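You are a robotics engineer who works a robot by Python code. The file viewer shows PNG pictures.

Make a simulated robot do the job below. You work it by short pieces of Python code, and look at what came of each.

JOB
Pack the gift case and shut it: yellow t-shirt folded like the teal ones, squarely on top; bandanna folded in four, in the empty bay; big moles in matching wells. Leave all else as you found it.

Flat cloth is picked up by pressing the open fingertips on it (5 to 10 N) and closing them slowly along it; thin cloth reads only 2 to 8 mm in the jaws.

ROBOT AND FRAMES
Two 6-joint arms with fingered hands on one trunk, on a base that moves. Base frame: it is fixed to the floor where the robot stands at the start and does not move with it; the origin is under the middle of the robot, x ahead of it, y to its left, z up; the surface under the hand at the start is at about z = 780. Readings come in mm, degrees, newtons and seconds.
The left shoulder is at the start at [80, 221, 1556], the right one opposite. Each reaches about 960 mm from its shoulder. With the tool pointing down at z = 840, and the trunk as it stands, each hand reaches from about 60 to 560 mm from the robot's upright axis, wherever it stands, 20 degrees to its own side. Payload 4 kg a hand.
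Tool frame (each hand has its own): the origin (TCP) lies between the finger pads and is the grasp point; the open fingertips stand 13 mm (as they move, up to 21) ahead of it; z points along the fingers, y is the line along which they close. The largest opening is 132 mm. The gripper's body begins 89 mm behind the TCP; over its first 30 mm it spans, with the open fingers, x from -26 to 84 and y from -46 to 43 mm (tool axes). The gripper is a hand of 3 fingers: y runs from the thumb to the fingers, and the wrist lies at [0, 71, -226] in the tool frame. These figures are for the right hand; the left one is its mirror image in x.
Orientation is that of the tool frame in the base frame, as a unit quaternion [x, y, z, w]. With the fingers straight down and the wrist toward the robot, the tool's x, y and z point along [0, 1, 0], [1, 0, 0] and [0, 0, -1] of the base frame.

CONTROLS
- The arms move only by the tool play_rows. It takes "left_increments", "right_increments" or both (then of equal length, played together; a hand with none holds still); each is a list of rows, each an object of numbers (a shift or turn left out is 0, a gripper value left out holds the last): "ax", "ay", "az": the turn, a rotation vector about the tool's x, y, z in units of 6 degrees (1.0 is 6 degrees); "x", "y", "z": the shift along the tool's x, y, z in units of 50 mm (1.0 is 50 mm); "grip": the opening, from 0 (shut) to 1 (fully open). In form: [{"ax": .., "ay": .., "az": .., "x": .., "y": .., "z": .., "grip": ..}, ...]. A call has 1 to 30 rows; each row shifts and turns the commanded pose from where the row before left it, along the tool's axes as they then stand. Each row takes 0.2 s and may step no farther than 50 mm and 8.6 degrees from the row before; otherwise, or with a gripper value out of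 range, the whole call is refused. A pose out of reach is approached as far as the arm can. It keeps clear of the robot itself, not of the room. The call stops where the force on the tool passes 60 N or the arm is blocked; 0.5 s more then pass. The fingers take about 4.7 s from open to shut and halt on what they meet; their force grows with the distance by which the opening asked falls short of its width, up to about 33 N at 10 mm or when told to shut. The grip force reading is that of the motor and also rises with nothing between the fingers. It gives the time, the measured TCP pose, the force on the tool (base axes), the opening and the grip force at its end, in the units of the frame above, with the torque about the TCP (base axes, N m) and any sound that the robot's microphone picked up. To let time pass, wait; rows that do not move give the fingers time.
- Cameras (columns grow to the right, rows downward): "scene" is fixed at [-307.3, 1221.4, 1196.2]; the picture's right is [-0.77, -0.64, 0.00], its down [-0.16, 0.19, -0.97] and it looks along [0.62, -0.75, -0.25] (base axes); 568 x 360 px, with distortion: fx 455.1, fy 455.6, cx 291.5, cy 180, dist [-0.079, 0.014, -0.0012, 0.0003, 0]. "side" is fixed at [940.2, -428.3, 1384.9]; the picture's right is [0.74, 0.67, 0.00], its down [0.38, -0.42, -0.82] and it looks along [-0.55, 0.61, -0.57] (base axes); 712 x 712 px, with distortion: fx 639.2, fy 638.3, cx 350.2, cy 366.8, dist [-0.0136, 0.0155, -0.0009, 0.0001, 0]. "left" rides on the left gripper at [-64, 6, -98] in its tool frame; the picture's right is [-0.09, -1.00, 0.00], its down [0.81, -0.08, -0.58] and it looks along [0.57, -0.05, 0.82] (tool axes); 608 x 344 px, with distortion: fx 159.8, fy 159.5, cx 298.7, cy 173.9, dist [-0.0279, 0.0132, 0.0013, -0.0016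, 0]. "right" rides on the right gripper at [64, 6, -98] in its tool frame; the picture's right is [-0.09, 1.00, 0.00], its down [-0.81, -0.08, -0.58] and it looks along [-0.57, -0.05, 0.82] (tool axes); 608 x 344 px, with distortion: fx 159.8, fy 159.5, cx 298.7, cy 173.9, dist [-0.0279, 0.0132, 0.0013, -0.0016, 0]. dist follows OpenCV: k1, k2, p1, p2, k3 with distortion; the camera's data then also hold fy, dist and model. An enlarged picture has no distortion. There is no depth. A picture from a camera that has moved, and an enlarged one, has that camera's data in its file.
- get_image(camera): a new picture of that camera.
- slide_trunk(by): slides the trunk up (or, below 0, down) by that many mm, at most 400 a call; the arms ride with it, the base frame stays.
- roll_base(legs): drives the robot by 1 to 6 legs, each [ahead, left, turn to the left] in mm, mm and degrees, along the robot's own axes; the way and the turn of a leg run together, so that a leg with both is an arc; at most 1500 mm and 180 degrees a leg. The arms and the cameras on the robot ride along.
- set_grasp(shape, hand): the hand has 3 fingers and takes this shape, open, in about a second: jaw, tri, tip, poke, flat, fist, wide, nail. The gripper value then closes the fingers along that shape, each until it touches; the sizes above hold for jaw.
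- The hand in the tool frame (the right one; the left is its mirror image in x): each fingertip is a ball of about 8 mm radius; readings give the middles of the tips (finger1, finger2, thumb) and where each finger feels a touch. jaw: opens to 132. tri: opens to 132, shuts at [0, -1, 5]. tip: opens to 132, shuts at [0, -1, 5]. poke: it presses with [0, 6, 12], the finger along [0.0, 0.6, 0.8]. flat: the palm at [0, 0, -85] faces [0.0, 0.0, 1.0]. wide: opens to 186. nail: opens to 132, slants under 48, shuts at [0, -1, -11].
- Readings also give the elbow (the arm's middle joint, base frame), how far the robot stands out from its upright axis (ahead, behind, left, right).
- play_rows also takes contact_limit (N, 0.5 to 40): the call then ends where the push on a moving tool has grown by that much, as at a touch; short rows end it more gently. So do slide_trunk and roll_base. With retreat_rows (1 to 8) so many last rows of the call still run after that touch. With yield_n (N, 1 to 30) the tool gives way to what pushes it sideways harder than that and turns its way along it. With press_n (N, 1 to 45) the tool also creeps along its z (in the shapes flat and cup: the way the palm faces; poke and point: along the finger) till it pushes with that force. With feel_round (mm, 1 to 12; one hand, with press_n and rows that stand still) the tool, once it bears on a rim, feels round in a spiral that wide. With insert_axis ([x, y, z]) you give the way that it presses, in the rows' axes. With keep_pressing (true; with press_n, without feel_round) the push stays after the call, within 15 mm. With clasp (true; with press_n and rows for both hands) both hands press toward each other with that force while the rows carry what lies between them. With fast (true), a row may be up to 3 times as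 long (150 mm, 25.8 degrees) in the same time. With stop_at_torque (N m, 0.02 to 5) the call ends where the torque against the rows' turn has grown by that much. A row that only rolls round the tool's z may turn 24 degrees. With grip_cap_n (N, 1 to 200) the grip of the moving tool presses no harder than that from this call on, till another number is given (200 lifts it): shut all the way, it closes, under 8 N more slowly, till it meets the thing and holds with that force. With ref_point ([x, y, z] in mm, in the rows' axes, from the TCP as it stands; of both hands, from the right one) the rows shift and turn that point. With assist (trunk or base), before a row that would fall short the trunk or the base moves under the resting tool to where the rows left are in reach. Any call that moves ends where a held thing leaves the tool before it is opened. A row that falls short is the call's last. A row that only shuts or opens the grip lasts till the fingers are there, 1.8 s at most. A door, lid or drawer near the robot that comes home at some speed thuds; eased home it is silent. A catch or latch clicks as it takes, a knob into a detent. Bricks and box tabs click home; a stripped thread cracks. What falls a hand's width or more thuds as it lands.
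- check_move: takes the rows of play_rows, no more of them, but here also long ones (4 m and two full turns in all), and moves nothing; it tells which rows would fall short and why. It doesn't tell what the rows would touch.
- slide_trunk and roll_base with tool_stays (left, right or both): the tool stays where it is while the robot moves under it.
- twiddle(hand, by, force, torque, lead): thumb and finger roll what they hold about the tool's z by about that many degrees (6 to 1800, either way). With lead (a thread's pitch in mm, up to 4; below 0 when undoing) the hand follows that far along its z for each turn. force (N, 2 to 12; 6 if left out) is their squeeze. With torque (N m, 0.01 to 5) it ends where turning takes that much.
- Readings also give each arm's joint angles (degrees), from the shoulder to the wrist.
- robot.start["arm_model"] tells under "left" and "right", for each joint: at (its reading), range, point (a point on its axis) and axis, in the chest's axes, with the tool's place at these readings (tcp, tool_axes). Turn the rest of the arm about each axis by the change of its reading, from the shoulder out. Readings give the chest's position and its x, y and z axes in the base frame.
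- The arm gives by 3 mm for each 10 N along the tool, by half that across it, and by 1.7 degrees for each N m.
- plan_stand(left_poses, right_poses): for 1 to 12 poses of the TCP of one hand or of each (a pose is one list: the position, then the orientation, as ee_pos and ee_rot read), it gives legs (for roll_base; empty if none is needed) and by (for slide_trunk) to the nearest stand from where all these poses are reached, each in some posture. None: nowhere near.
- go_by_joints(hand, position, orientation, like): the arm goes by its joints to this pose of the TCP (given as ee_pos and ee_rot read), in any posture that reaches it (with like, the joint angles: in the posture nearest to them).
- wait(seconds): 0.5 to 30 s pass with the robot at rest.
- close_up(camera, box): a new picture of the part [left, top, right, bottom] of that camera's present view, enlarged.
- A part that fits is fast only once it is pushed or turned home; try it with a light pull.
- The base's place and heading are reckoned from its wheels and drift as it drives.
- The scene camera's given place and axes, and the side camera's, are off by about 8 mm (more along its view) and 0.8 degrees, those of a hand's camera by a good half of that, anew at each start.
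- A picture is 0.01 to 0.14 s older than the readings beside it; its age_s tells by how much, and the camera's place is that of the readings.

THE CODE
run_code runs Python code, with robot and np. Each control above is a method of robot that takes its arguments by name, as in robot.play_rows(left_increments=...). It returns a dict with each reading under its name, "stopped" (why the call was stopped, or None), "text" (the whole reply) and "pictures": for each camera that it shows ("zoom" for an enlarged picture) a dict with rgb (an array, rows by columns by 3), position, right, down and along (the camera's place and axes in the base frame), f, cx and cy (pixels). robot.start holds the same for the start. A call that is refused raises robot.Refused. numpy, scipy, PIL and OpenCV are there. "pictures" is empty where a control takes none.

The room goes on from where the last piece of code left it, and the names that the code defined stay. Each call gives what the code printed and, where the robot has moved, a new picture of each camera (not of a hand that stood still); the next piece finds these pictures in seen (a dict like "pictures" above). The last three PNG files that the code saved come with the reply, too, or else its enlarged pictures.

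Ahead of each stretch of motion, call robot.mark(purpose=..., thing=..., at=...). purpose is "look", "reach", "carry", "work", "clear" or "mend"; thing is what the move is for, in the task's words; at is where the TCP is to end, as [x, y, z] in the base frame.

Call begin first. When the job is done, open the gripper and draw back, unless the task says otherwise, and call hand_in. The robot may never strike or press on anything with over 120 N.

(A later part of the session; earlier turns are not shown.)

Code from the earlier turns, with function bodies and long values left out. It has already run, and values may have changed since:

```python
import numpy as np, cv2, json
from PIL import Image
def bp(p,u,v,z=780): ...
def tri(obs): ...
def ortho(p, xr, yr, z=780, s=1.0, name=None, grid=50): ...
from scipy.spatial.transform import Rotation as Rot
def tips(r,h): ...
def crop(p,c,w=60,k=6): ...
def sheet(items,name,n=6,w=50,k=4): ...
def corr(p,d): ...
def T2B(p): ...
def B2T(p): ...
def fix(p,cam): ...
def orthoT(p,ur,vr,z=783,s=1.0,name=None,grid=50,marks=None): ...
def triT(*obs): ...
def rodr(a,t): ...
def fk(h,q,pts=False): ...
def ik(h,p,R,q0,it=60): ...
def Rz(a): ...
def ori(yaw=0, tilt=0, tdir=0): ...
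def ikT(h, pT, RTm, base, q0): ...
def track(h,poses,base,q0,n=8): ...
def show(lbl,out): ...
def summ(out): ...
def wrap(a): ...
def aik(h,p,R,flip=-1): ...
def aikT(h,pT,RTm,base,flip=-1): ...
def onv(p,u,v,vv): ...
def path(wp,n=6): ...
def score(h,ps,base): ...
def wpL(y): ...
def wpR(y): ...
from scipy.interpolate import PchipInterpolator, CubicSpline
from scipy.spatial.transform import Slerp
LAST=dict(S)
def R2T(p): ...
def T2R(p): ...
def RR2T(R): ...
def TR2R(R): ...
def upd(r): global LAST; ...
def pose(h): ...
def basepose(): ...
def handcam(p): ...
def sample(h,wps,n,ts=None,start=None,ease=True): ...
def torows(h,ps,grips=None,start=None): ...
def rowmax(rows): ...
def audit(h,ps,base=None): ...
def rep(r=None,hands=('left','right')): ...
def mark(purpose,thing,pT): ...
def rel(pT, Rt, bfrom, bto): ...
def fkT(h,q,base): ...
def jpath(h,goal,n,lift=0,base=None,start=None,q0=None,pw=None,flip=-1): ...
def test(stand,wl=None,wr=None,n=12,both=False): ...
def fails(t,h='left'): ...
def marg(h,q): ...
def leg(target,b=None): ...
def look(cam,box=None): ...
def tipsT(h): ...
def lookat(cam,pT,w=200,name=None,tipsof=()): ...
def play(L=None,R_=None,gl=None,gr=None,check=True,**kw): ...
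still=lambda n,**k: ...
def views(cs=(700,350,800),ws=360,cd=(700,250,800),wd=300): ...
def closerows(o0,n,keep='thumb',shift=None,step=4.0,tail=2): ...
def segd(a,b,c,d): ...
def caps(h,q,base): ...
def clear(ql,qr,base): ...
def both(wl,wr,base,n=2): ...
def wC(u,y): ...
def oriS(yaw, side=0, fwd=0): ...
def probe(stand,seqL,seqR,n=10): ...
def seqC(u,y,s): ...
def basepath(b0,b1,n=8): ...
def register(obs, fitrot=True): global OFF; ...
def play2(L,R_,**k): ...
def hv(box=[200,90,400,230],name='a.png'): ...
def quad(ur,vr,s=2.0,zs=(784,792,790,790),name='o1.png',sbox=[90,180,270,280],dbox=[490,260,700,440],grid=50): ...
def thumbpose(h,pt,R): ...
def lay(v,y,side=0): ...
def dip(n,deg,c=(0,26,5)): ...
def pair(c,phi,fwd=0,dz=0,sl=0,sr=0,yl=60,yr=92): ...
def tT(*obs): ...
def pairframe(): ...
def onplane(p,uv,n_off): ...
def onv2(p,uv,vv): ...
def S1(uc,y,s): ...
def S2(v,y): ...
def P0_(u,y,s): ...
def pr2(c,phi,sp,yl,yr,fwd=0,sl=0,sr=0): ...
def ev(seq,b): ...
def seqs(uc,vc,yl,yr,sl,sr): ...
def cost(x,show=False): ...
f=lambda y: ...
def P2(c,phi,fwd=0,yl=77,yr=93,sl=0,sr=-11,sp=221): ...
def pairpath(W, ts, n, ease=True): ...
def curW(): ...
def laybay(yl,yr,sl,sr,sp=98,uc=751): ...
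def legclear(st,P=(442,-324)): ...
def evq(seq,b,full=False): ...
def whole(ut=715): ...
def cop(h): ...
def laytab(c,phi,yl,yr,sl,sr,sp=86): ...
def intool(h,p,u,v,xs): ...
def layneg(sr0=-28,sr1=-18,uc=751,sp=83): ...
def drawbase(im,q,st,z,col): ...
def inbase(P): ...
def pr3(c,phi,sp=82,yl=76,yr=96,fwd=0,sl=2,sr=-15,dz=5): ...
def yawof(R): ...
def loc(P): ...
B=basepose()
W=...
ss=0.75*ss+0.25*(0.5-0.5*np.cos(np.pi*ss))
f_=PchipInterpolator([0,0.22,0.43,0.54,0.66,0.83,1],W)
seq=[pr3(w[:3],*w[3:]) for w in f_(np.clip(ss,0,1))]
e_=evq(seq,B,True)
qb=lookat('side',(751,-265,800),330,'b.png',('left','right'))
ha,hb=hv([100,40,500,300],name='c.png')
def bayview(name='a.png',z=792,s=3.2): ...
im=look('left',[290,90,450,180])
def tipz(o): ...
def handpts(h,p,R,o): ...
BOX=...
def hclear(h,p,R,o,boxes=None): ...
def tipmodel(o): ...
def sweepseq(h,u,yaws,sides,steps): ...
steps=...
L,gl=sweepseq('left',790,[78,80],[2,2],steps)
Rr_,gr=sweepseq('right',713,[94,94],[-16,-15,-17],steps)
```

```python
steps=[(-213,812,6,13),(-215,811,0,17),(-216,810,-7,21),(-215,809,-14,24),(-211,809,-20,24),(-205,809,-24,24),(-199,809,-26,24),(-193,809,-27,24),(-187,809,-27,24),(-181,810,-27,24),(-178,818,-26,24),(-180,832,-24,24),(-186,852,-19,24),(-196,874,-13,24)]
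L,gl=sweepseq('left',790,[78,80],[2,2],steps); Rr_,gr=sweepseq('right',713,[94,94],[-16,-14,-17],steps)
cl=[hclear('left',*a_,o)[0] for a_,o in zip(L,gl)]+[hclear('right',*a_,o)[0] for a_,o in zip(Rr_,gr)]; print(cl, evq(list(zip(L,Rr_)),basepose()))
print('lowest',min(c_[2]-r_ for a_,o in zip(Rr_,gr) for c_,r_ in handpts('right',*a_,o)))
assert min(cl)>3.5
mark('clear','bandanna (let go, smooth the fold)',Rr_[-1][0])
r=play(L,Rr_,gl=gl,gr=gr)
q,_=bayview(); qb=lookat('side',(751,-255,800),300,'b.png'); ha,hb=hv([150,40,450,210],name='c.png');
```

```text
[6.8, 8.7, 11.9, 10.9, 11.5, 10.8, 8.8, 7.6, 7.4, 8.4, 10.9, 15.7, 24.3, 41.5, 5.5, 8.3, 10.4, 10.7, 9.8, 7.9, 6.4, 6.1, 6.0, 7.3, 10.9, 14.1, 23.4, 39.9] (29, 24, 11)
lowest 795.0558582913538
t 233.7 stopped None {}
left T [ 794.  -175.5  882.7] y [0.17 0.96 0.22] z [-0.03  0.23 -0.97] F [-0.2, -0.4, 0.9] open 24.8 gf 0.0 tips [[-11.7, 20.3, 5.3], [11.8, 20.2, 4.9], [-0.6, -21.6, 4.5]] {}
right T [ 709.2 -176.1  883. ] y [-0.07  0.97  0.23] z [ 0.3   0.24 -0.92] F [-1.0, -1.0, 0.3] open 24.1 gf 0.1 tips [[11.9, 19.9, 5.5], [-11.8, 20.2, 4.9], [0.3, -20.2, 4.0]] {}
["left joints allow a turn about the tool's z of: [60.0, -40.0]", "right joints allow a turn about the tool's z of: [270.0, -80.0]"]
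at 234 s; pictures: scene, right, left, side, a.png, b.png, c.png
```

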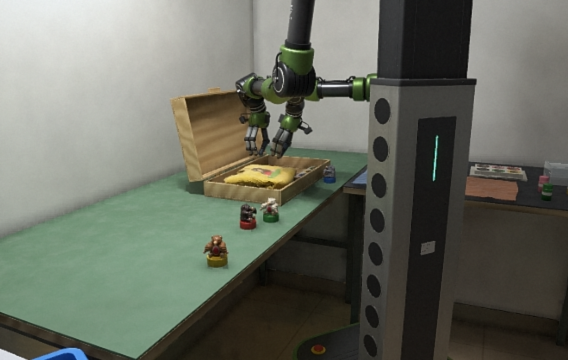

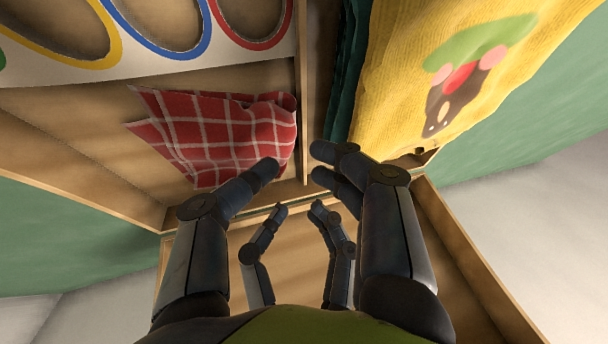

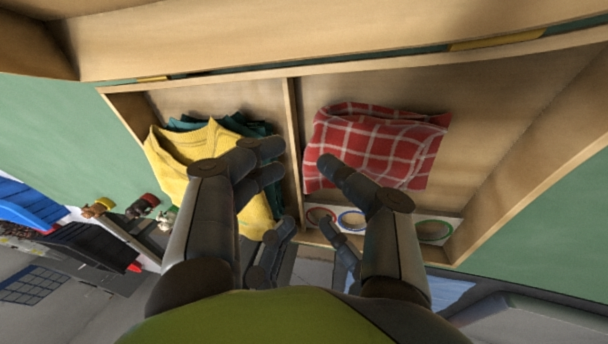

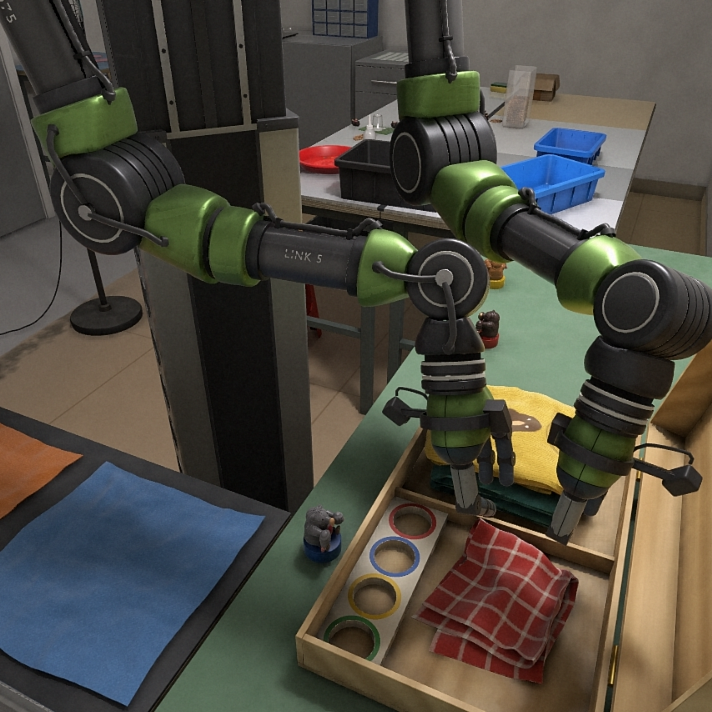

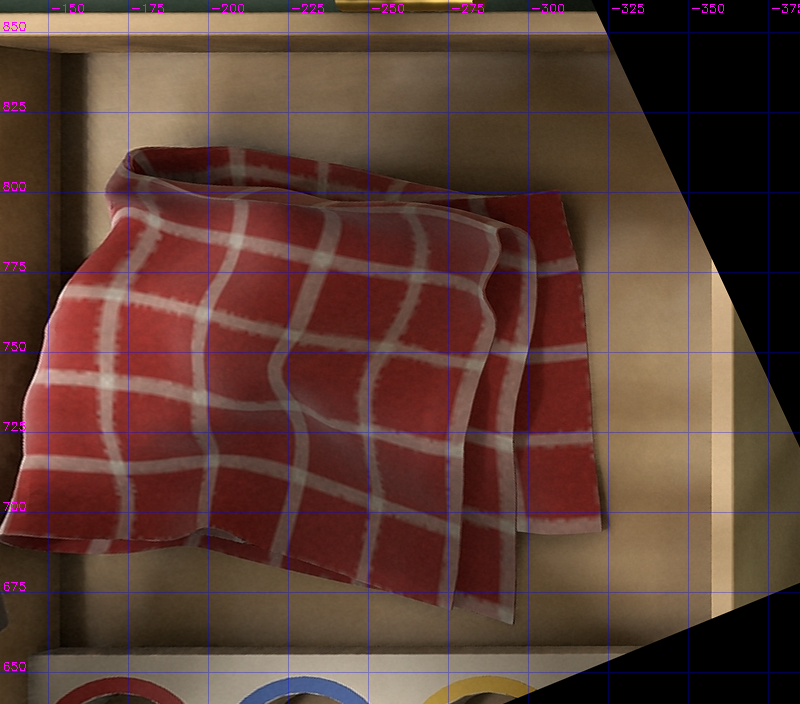

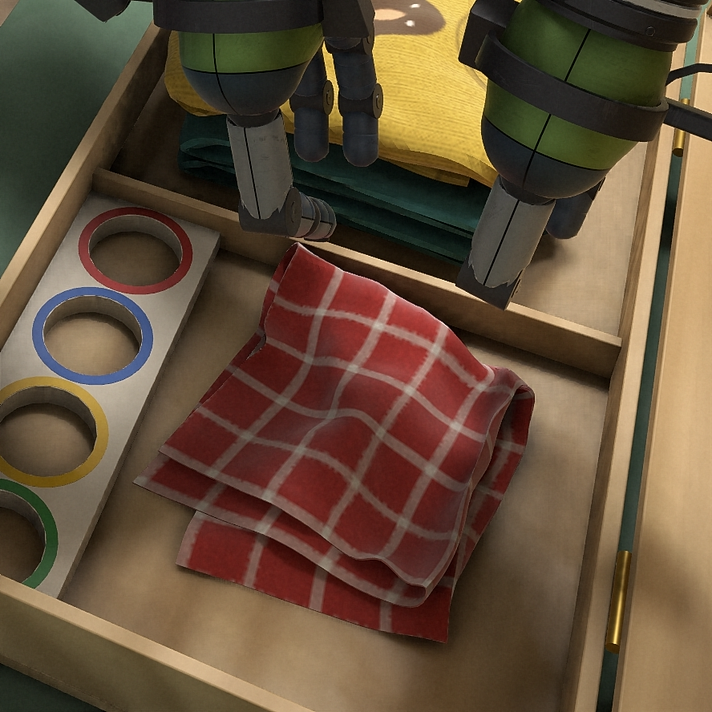

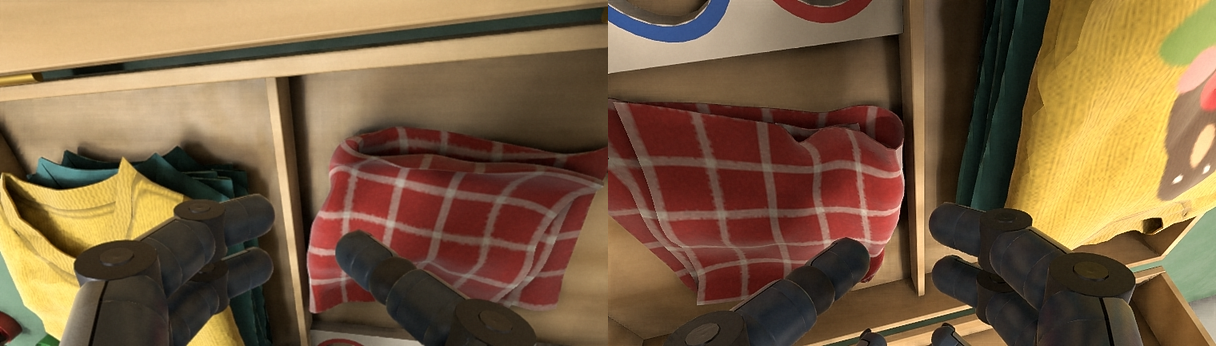

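```python
print('crest end',tT((qb,298,242),(hb,292,147)))
print('L1',tT((qb,160,450),(hb,16,103)))
print('centre corner top',tT((qb,500,369),(ha,347,137)), tT((qb,535,395),(ha,388,128)))
hb2=look('right',[110,60,310,173]);Image.fromarray(hb2['rgb']).resize((1216,688),Image.LANCZOS).save('b.png')
ha2=look('left',[290,85,470,187]);Image.fromarray(ha2['rgb']).resize((1216,688),Image.LANCZOS).save('c.png')
o1=orthoT(hb2,(640,860),(-385,-135),z=791,s=2.4,grid=25);o2=orthoT(ha2,(640,860),(-385,-135),z=793,s=2.4,grid=25);Image.fromarray(np.hstack([o1,o2])).save('a.png')
```

```text
crest end ([697.3, -165.4, 825.8], np.float64(0.4))
L1 ([673.8, -274.7, 793.7], np.float64(9.5))
centre corner top ([805.7, -179.7, 797.4], np.float64(18.3)) ([817.9, -202.0, 817.3], np.float64(13.6))
at 234 s; pictures: b.png, c.png, a.png
```

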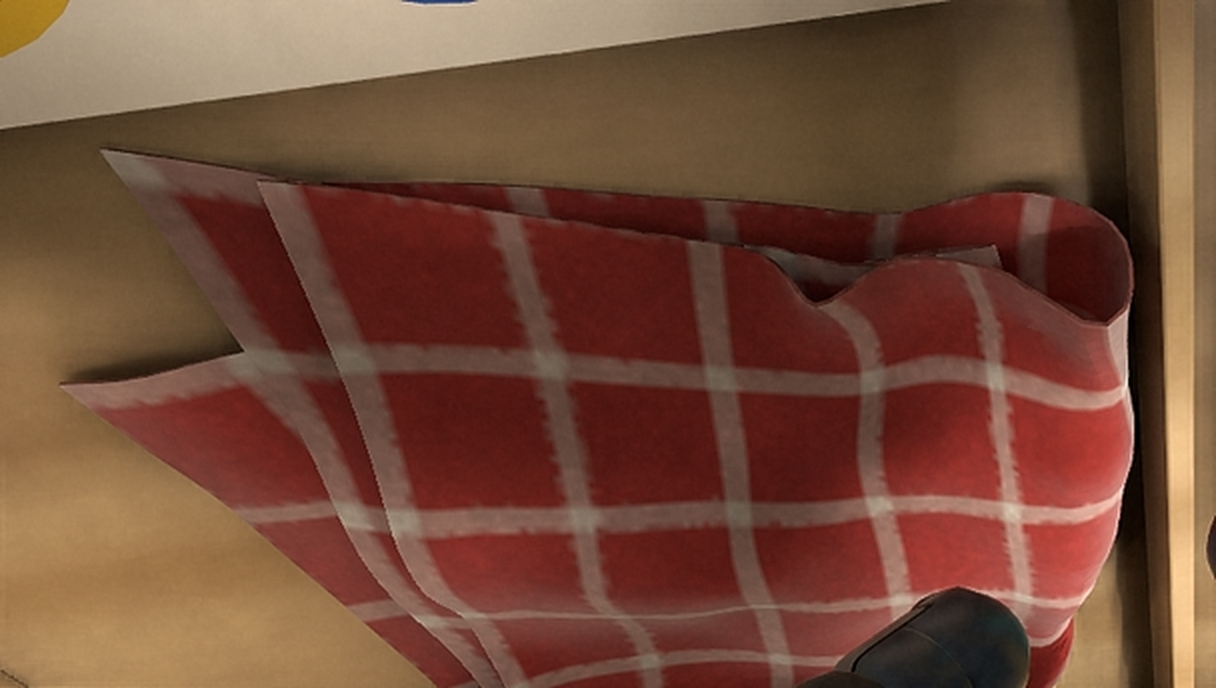

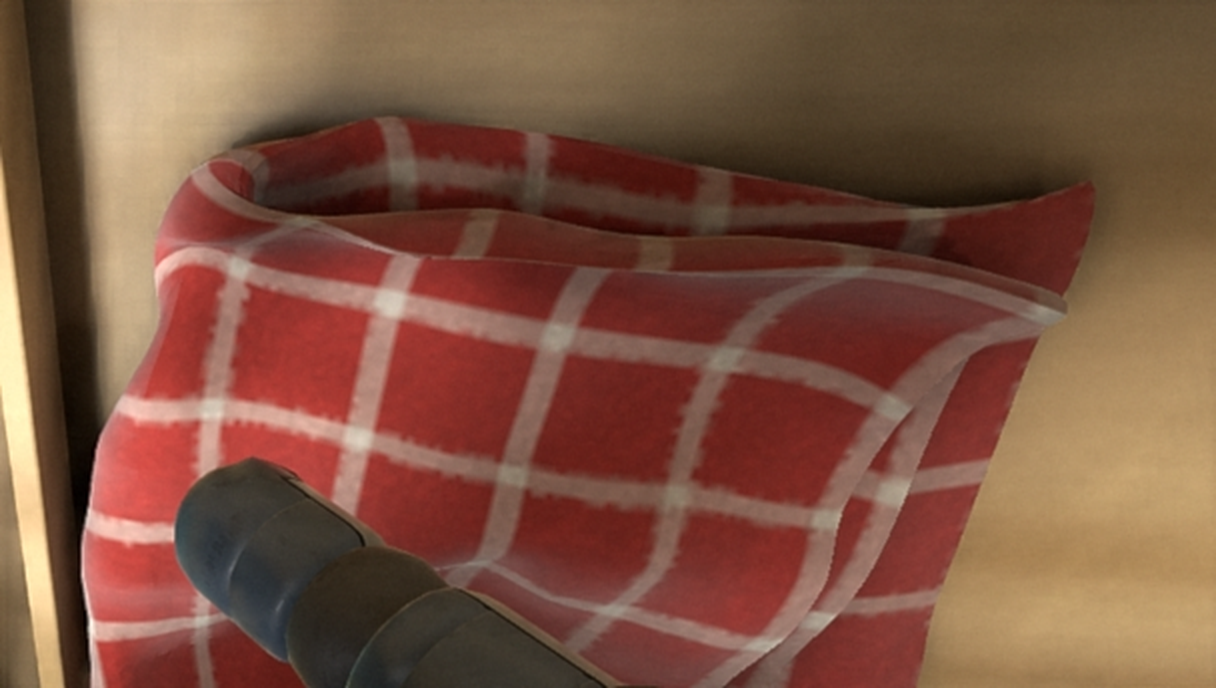

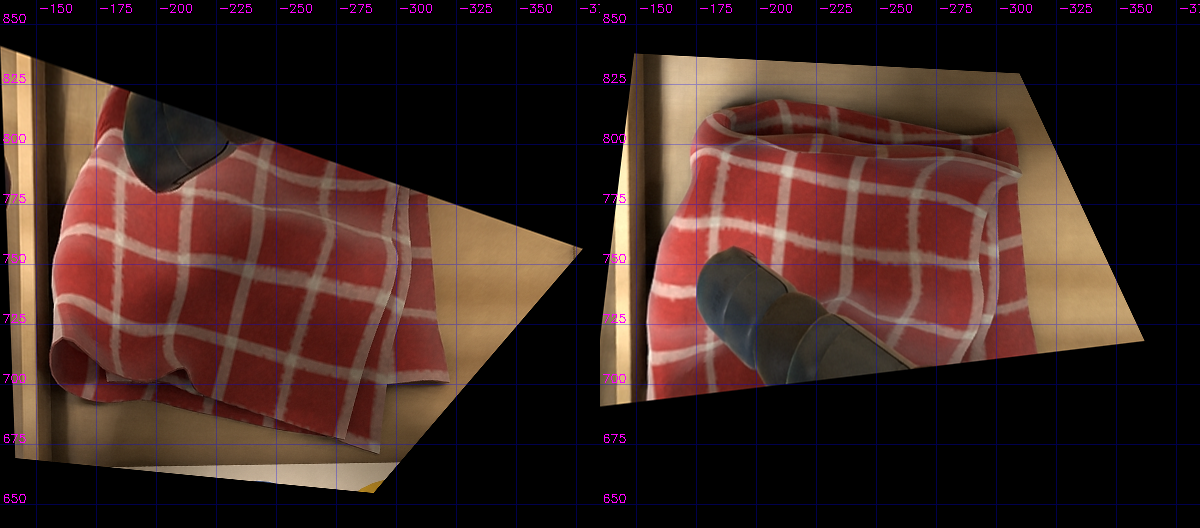

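```python
B=basepose()
Rb=oriS(118,-8,-20); tp=np.array(LAST['right_fingertips'][2])
def thp(P,R): return (np.array(P,float)-R@tp,R)
g=thp((708,-311,803),Rb); e=thp((683,-292,797),Rb)
Rr_=sample('right',[thp((712,-275,850),oriS(110,-11,-18)),thp((709,-308,820),Rb),g],11,ts=[0.5,0.82,1])
Lp=pose('left')
print(evq([(Lp,x) for x in Rr_+[e]],B,True)); print([hclear('right',*x,24) for x in Rr_+[thp((708,-311,797),Rb),e]])
mark('mend','bandanna (even the corners)',g[0])
r=play(None,Rr_)
r=robot.play_rows(right_increments=still(4),press_n=3.5); rep(r,['right']); print(np.round(tipsT('right'),1))
qb=lookat('side',(730,-280,800),220,'b.png',('right',)); hb=look('right',[180,80,380,193]);Image.fromarray(hb['rgb']).resize((1216,688),Image.LANCZOS).save('c.png')
```

```text
[(30, 34, 27), (30, 34, 33), (30, 35, 36), (30, 36, 42), (30, 37, 48), (30, 39, 54), (30, 38, 62), (30, 33, 67), (30, 30, 67), (30, 28, 67), (30, 26, 66), (30, 33, 71)]
[(51.4, 'shirt'), (63.8, 'divider'), (69.3, 'divider'), (66.8, 'board'), (60.6, 'board'), (52.4, 'rwall'), (36.0, 'rwall'), (21.9, 'rwall'), (13.1, 'rwall'), (7.3, 'rwall'), (4.7, 'rwall'), (4.5, 'rwall'), (-0.1, 'board')]
t 236.4 stopped None {}
right T [ 699.1 -295.8  813.6] y [-0.49  0.8   0.34] z [-0.05  0.36 -0.93] F [0.1, 0.2, 0.0] open 24.1 gf 0.0 tips [[11.9, 19.9, 5.5], [-11.8, 20.2, 4.9], [0.3, -20.2, 4.0]] {}
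["right joints allow a turn about the tool's z of: [50.0, -30.0]"]
t 237.5 stopped None {}
right T [ 699.5 -293.8  809.1] y [-0.49  0.8   0.34] z [-0.05  0.36 -0.93] F [-1.0, 0.1, 1.0] open 24.1 gf 0.0 tips [[11.9, 19.9, 5.5], [-11.8, 20.2, 4.9], [0.3, -20.2, 4.0]] {'right_touch': [None, None, [5.2, -21.7, 14.1]]}
[[ 679.1 -281.4  809.2]
 [ 699.7 -270.2  813. ]
 [ 708.8 -308.8  798.4]]
at 238 s; pictures: scene, right, side, b.png, c.png
```

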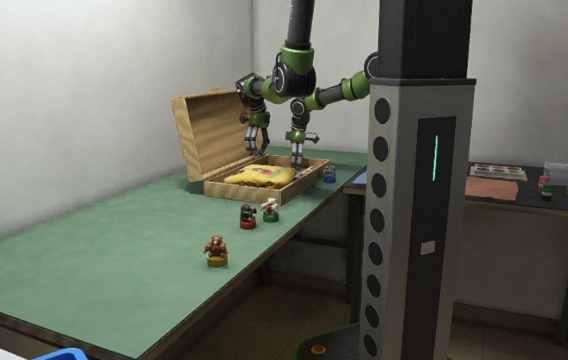

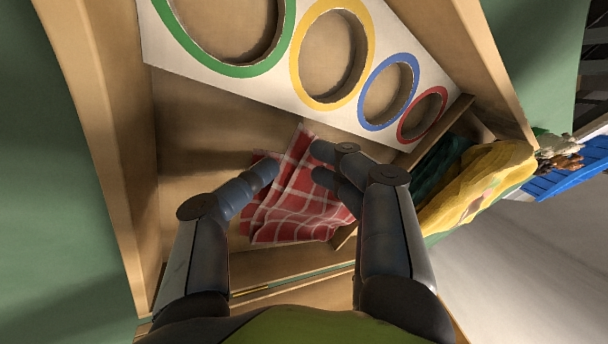

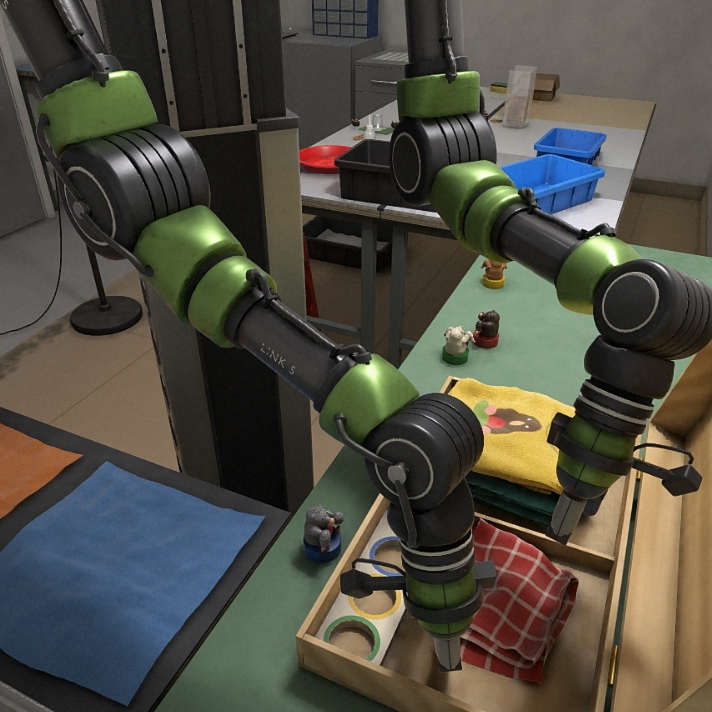

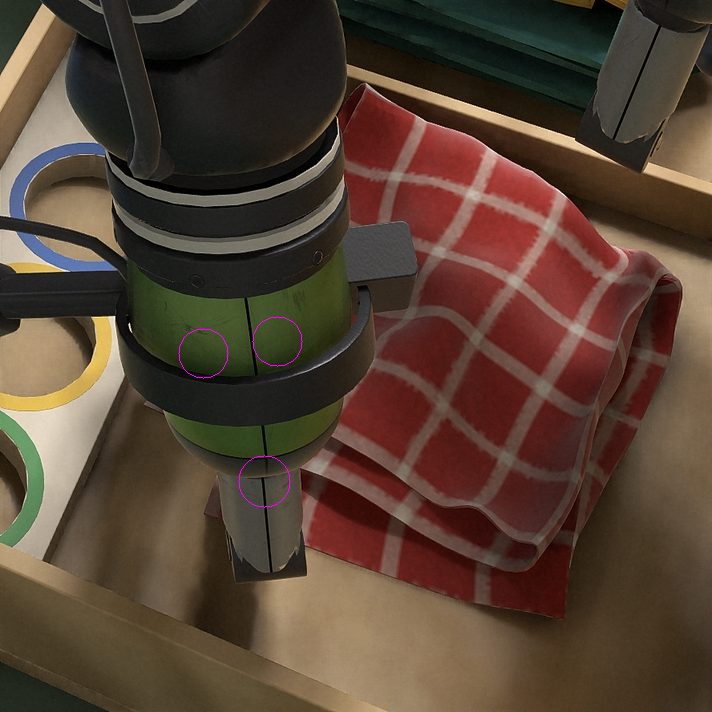

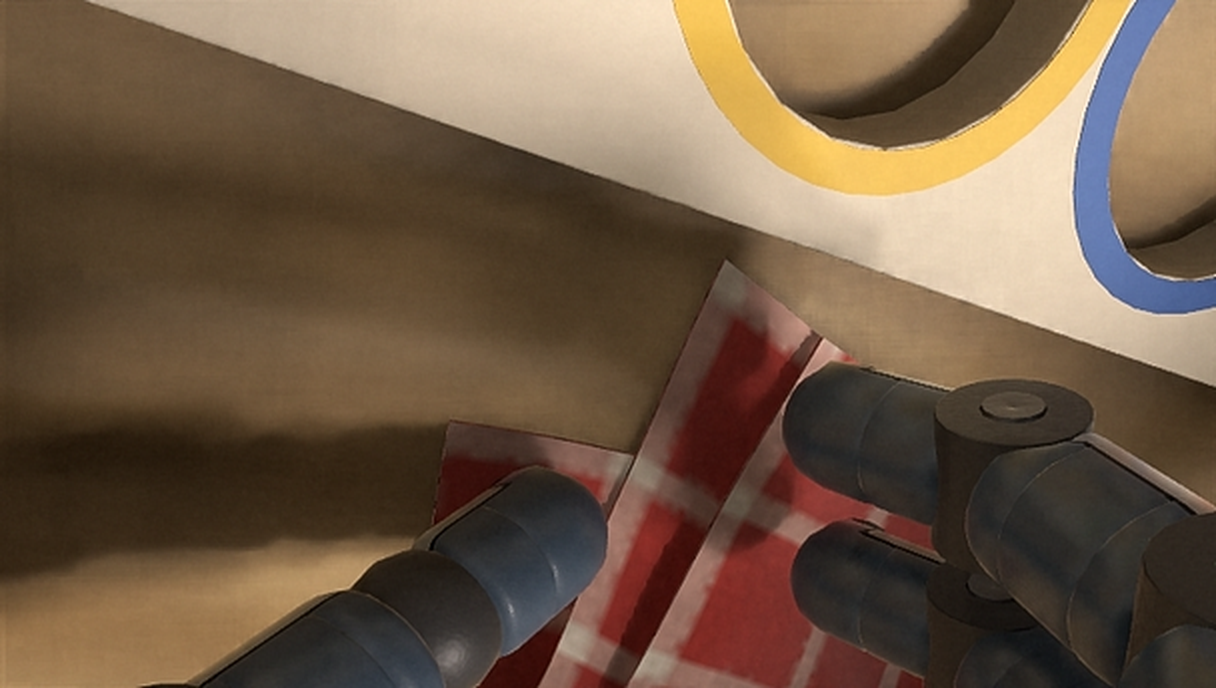

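```python
t0=tipsT('right')[2]; R0r=pose('right')[1]; Re=oriS(116,-2,-23)
Rr_=[]
slr=Slerp([0,1],Rot.from_matrix([R0r,Re]))
for s_ in np.linspace(0,1,9)[1:]:
    Rr_.append(thp(t0+np.array([-25,20,0])*s_+[0,0,-0.8*min(1,4*s_)],slr(s_).as_matrix()))
print([hclear('right',*x,24) for x in Rr_])
mark('mend','bandanna (even the corners)',Rr_[-1][0])
rows=still(1)+torows('right',Rr_)
r=robot.play_rows(right_increments=rows,press_n=3.5); rep(r,['right']); print(np.round(tipsT('right'),1))
qb=lookat('side',(730,-260,800),240,'b.png',('right',)); hb=look('right',[180,80,380,193]);Image.fromarray(hb['rgb']).resize((1216,688),Image.LANCZOS).save('c.png')
ha2=look('left',[290,85,490,220]);Image.fromarray(ha2['rgb']).resize((1216,688),Image.LANCZOS).save('a.png')
```

```text
[(9.2, 'rwall'), (9.8, 'board'), (7.8, 'board'), (6.1, 'board'), (4.8, 'board'), (3.9, 'board'), (3.6, 'board'), (3.9, 'board')]
t 239.8 stopped None {}
right T [ 676.4 -273.9  809.9] y [-0.42  0.82  0.38] z [-0.14  0.36 -0.92] F [0.2, -0.8, 2.0] open 24.1 gf 0.0 tips [[11.9, 19.9, 5.5], [-11.8, 20.2, 4.9], [0.3, -20.2, 4.0]] {}
[[ 656.7 -260.7  812. ]
 [ 677.9 -250.3  813.6]
 [ 684.  -289.2  798.4]]
at 240 s; pictures: scene, right, side, b.png, c.png, a.png
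```

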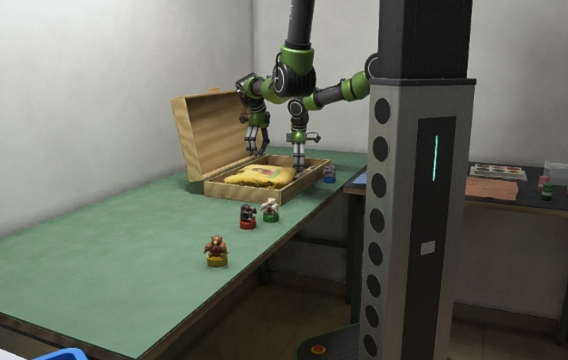

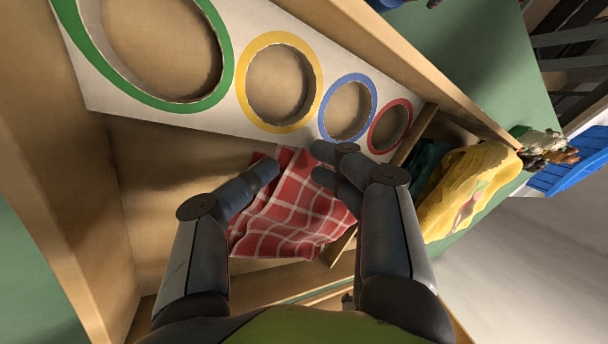

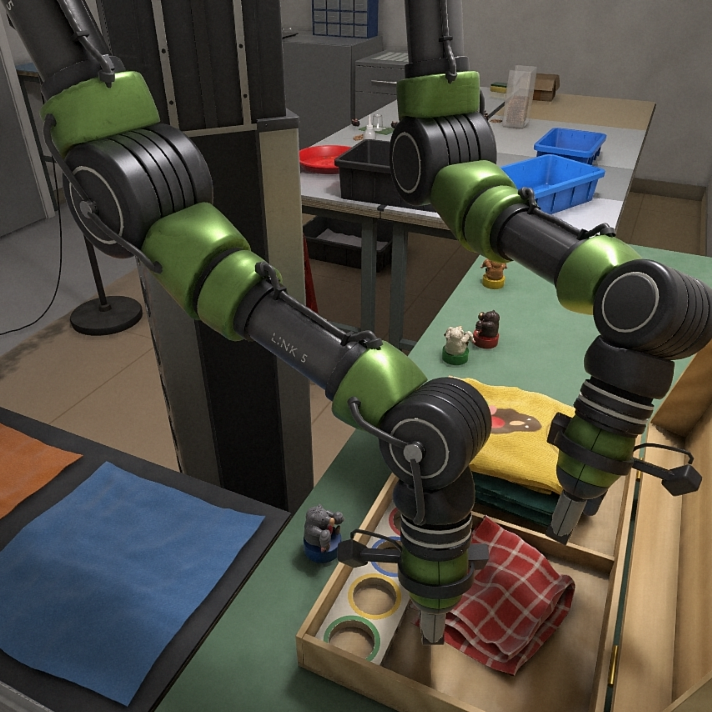

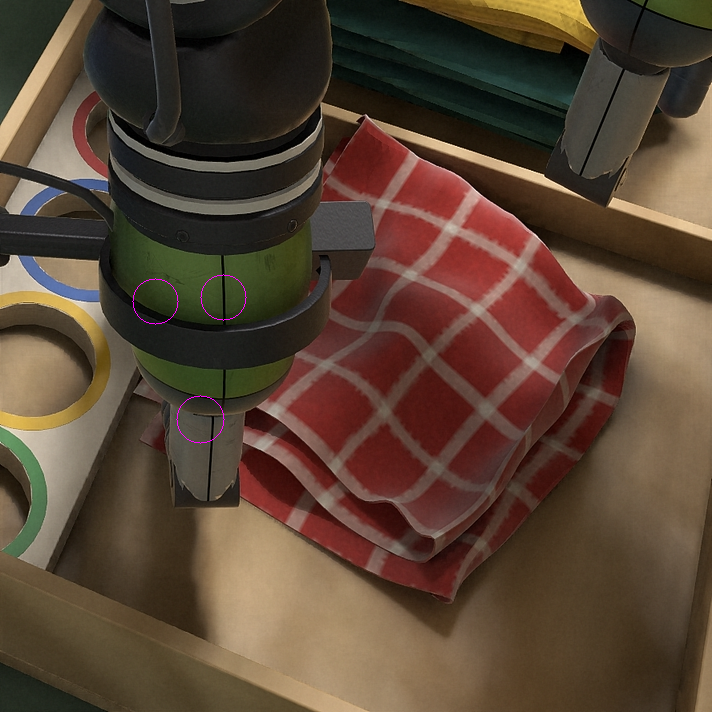

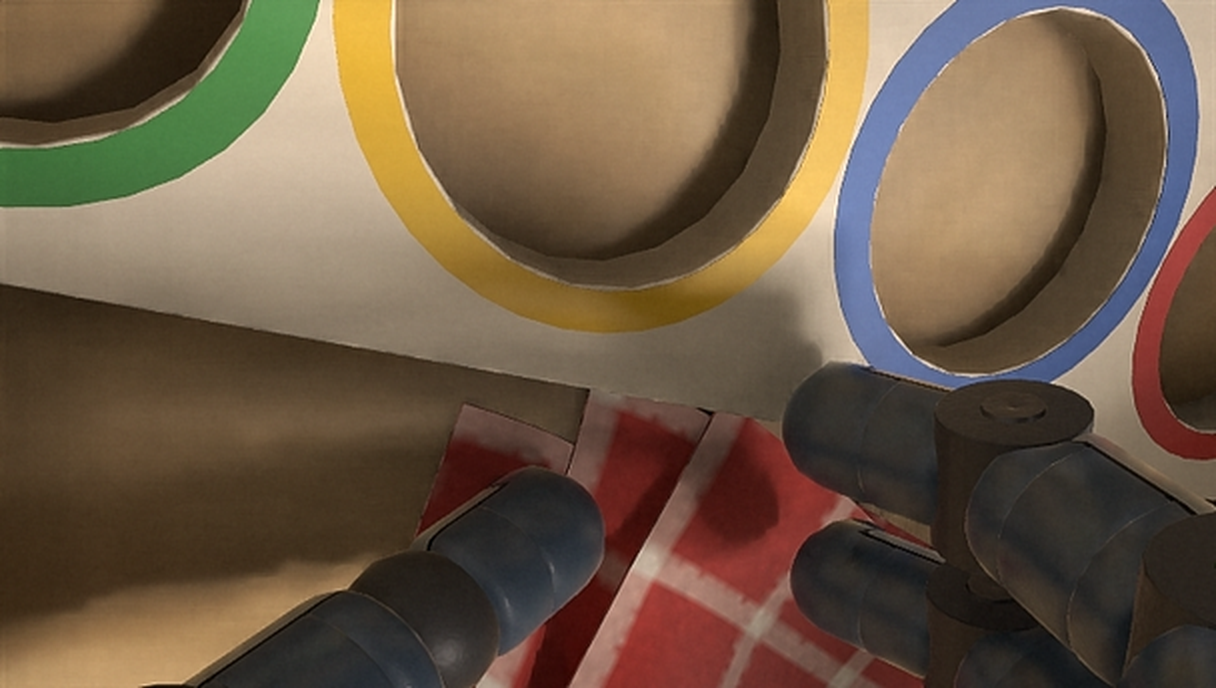

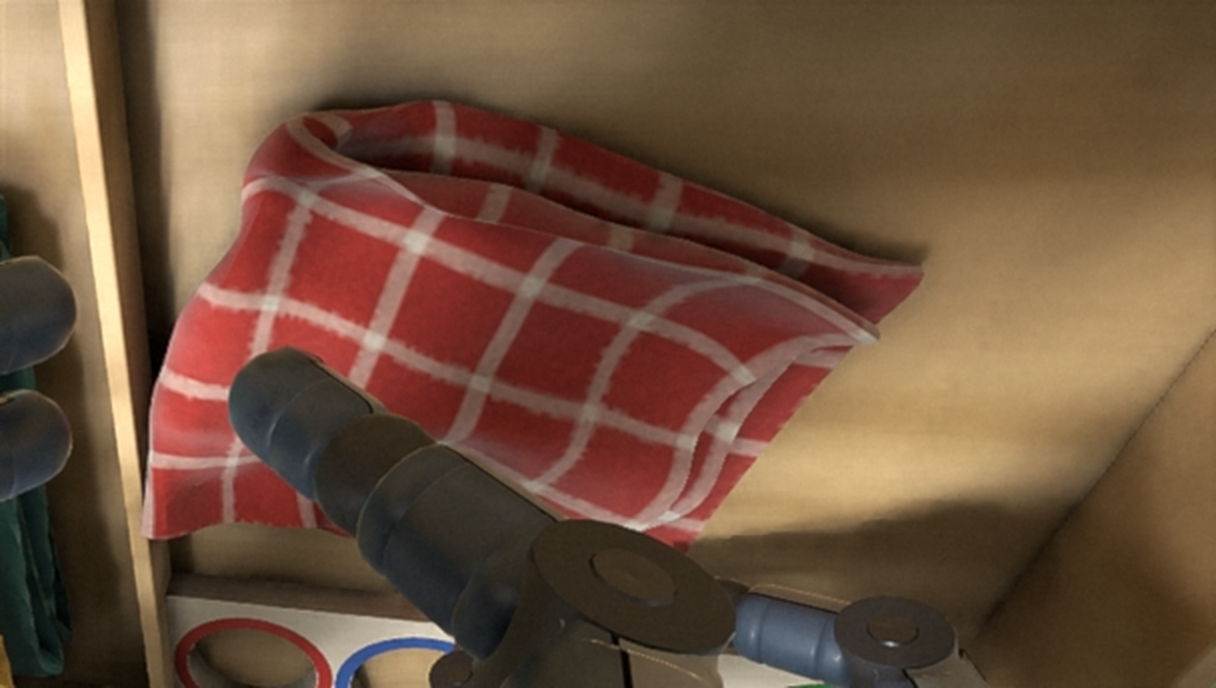

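```python
p_,R_=pose('right')
Rr_=sample('right',[(p_+[1,0,18],R_),(p_+[4,4,42],oriS(112,-4,-20))],5,ts=[0.5,1])
mark('clear','bandanna',Rr_[-1][0])
r=play(None,Rr_)
q=look('side',[390,490,630,712]); hb=look('right',[190,90,400,290]); ha2=look('left',[290,85,470,230])
Image.fromarray(np.hstack([orthoT(x,(640,850),(-345,-135),z=z,s=2.3,grid=25) for x,z in((q,793),(hb,791),(ha2,795))])).save('a.png')
Image.fromarray(look('right',[200,100,380,260])['rgb']).resize((1216,1080),Image.LANCZOS).save('b.png')
Image.fromarray(q['rgb']).save('c.png')
```

```text
t 241.4 stopped None {}
right T [ 679.1 -269.9  851. ] y [-0.38  0.86  0.35] z [-0.07  0.34 -0.94] F [-0.8, 0.5, -0.4] open 23.8 gf 0.0 tips [[11.9, 19.9, 5.5], [-11.8, 20.2, 4.9], [0.3, -20.2, 4.0]] {}
["right joints allow a turn about the tool's z of: [80.0, -40.0]"]
at 241 s; pictures: scene, right, side, a.png, b.png, c.png
```

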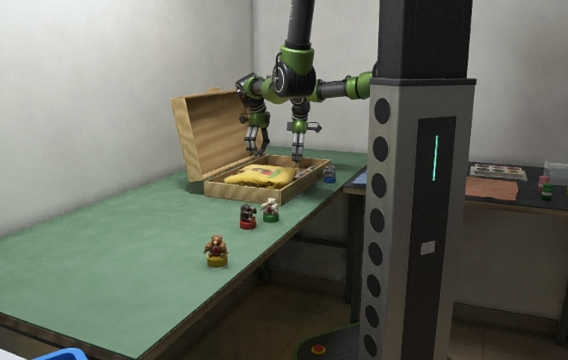

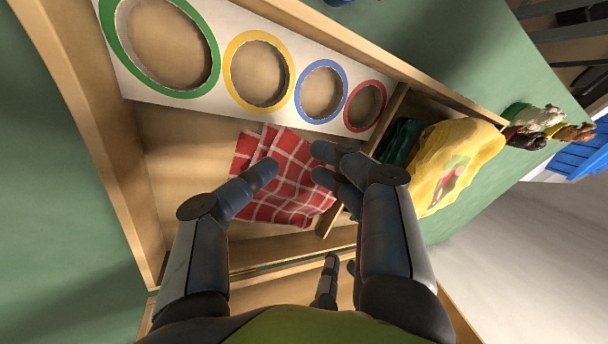

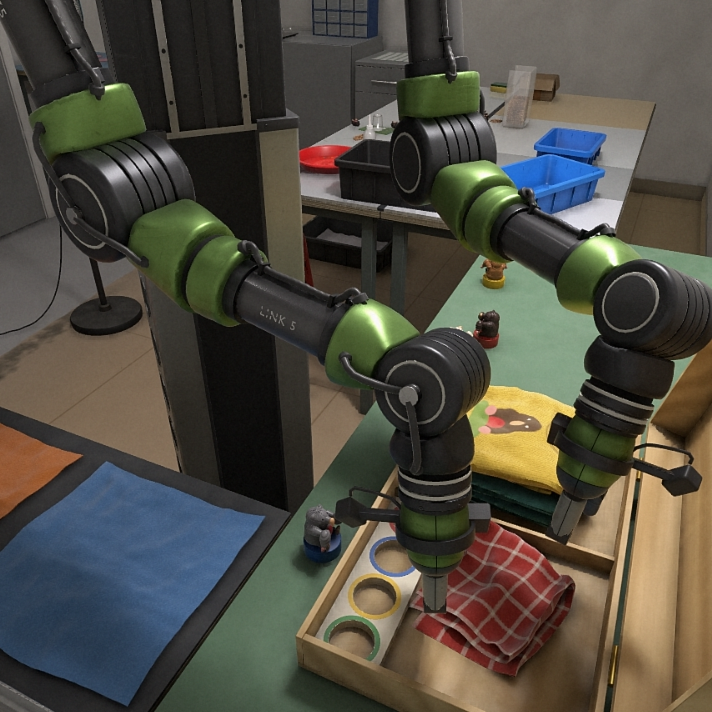

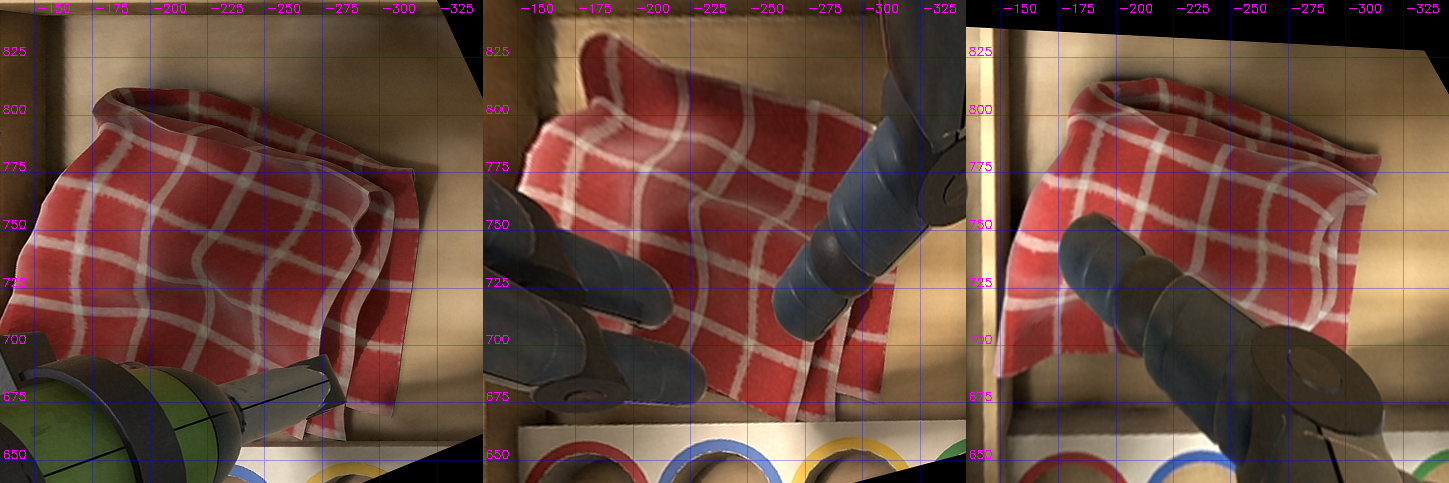

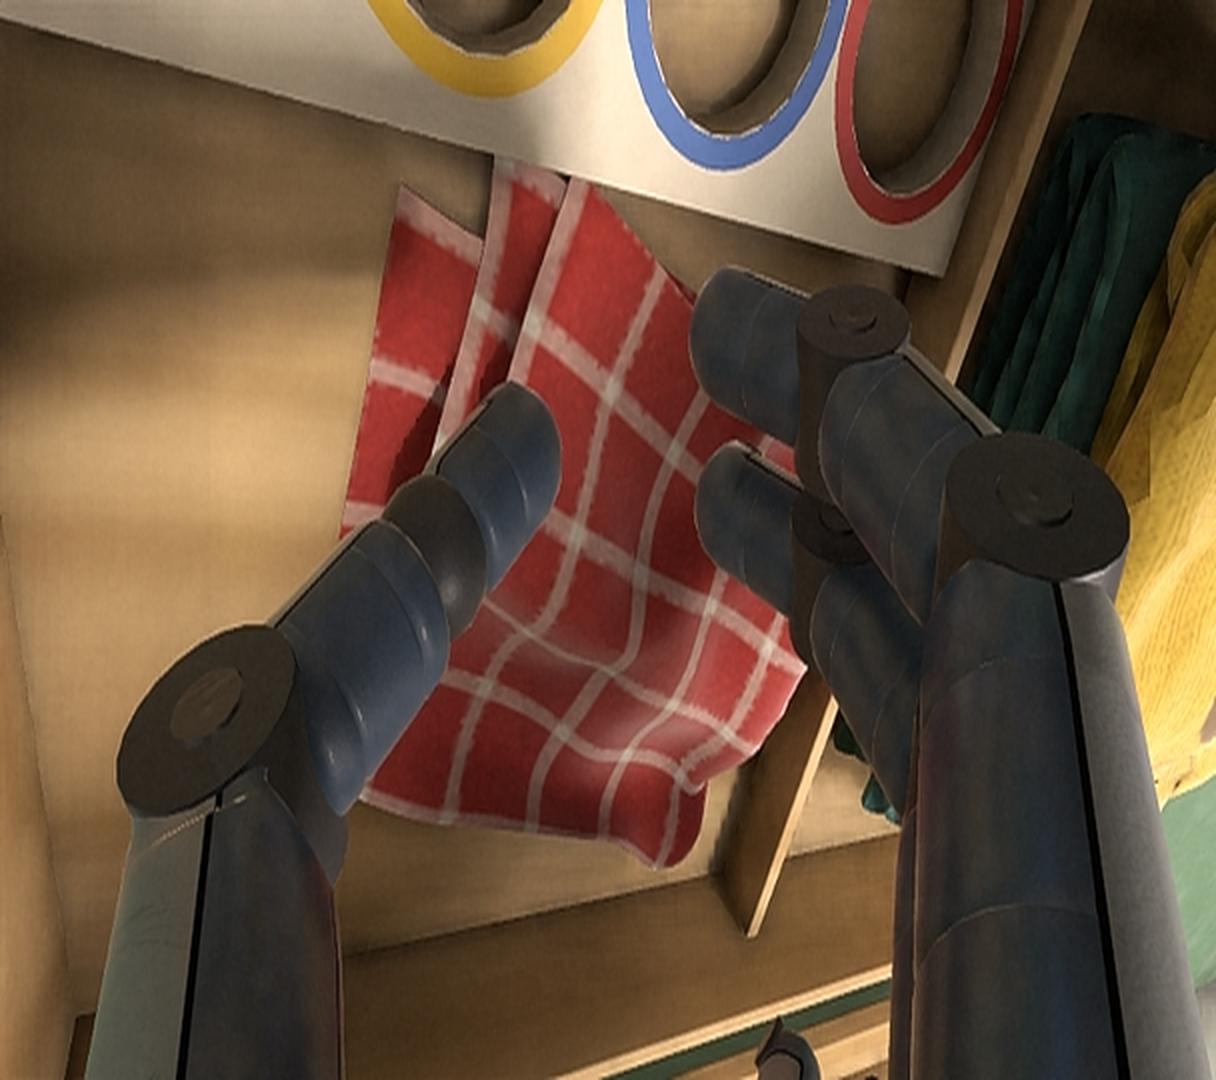

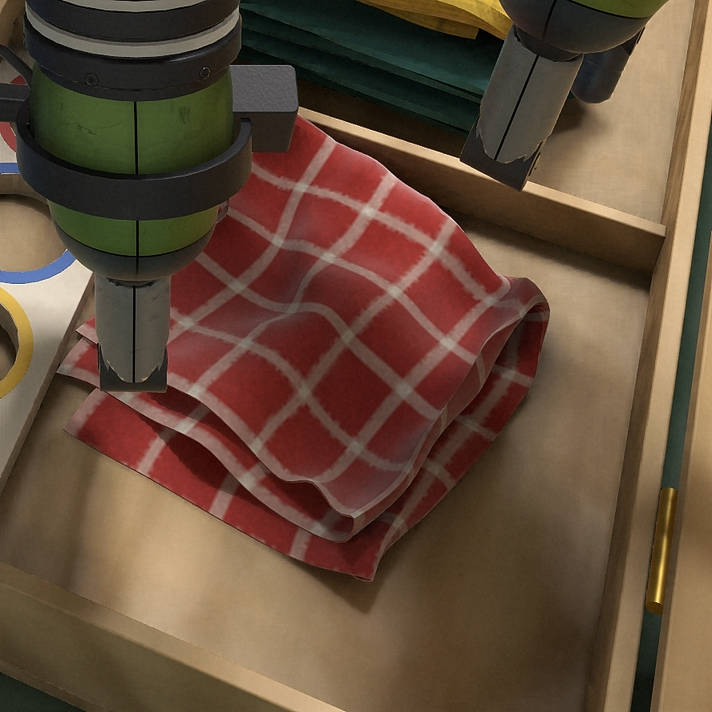

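```python
Rb=oriS(112,-4,-20)
g=thp((693,-258,803),Rb)
Rr_=sample('right',[thp((691,-266,822),Rb),g],6,ts=[0.55,1])
print([hclear('right',*x,24) for x in Rr_])
mark('mend','bandanna (smooth the top layer)',g[0])
r=play(None,Rr_)
r=robot.play_rows(right_increments=still(3),press_n=3); rep(r,['right']); t0=tipsT('right')[2]; print(np.round(t0,1))
Rr_=[thp(t0+np.array([15,-28,0])*s_+[0,0,-0.6*min(1,4*s_)],Rb) for s_ in np.linspace(0,1,9)[1:]]
print(hclear('right',*Rr_[-1],24))
mark('mend','bandanna (smooth the top layer)',Rr_[-1][0])
r=robot.play_rows(right_increments=torows('right',Rr_),press_n=3); rep(r,['right']); print(np.round(tipsT('right'),1))
def three():
    q=look('side',[390,490,630,712]); hb=look('right',[190,90,400,290]); ha2=look('left',[290,85,480,230])
    Image.fromarray(np.hstack([orthoT(x,(640,850),(-355,-135),z=z,s=2.2,grid=25) for x,z in((q,793),(hb,791),(ha2,795))])).save('a.png')
    Image.fromarray(look('right',[200,90,380,250])['rgb']).resize((1000,889),Image.LANCZOS).save('b.png')
    Image.fromarray(q['rgb']).save('c.png'); return q,hb,ha2
q,hb,ha2=three()
```

```text
[(38.2, 'board'), (35.0, 'board'), (28.4, 'board'), (21.3, 'board'), (14.6, 'board'), (9.5, 'board')]
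t 243.0 stopped None {}
right T [ 686.5 -242.1  813.9] y [-0.37  0.86  0.35] z [-0.07  0.35 -0.94] F [-0.2, 0.7, -0.2] open 23.8 gf 0.1 tips [[11.9, 19.9, 5.5], [-11.8, 20.2, 4.9], [0.3, -20.2, 4.0]] {}
["right joints allow a turn about the tool's z of: [50.0, -40.0]"]
t 244.0 stopped None {}
right T [ 687.  -241.1  811. ] y [-0.37  0.86  0.34] z [-0.07  0.34 -0.94] F [-0.1, -1.1, 2.0] open 23.8 gf 0.1 tips [[11.9, 19.9, 5.5], [-11.8, 20.2, 4.9], [0.3, -20.2, 4.0]] {}
[ 694.  -257.2  800.3]
(19.3, 'board')
t 246.3 stopped None {}
right T [ 701.9 -266.3  809. ] y [-0.37  0.86  0.34] z [-0.06  0.34 -0.94] F [-3.3, 3.1, 9.7] open 23.8 gf 0.0 tips [[11.9, 19.9, 5.5], [-11.8, 20.2, 4.9], [0.1, -19.2, 3.4]] {}
[[ 683.2 -251.6  809.7]
 [ 705.  -242.8  812.1]
 [ 708.8 -281.8  799.3]]
at 246 s; pictures: scene, right, side, a.png, b.png, c.png
```

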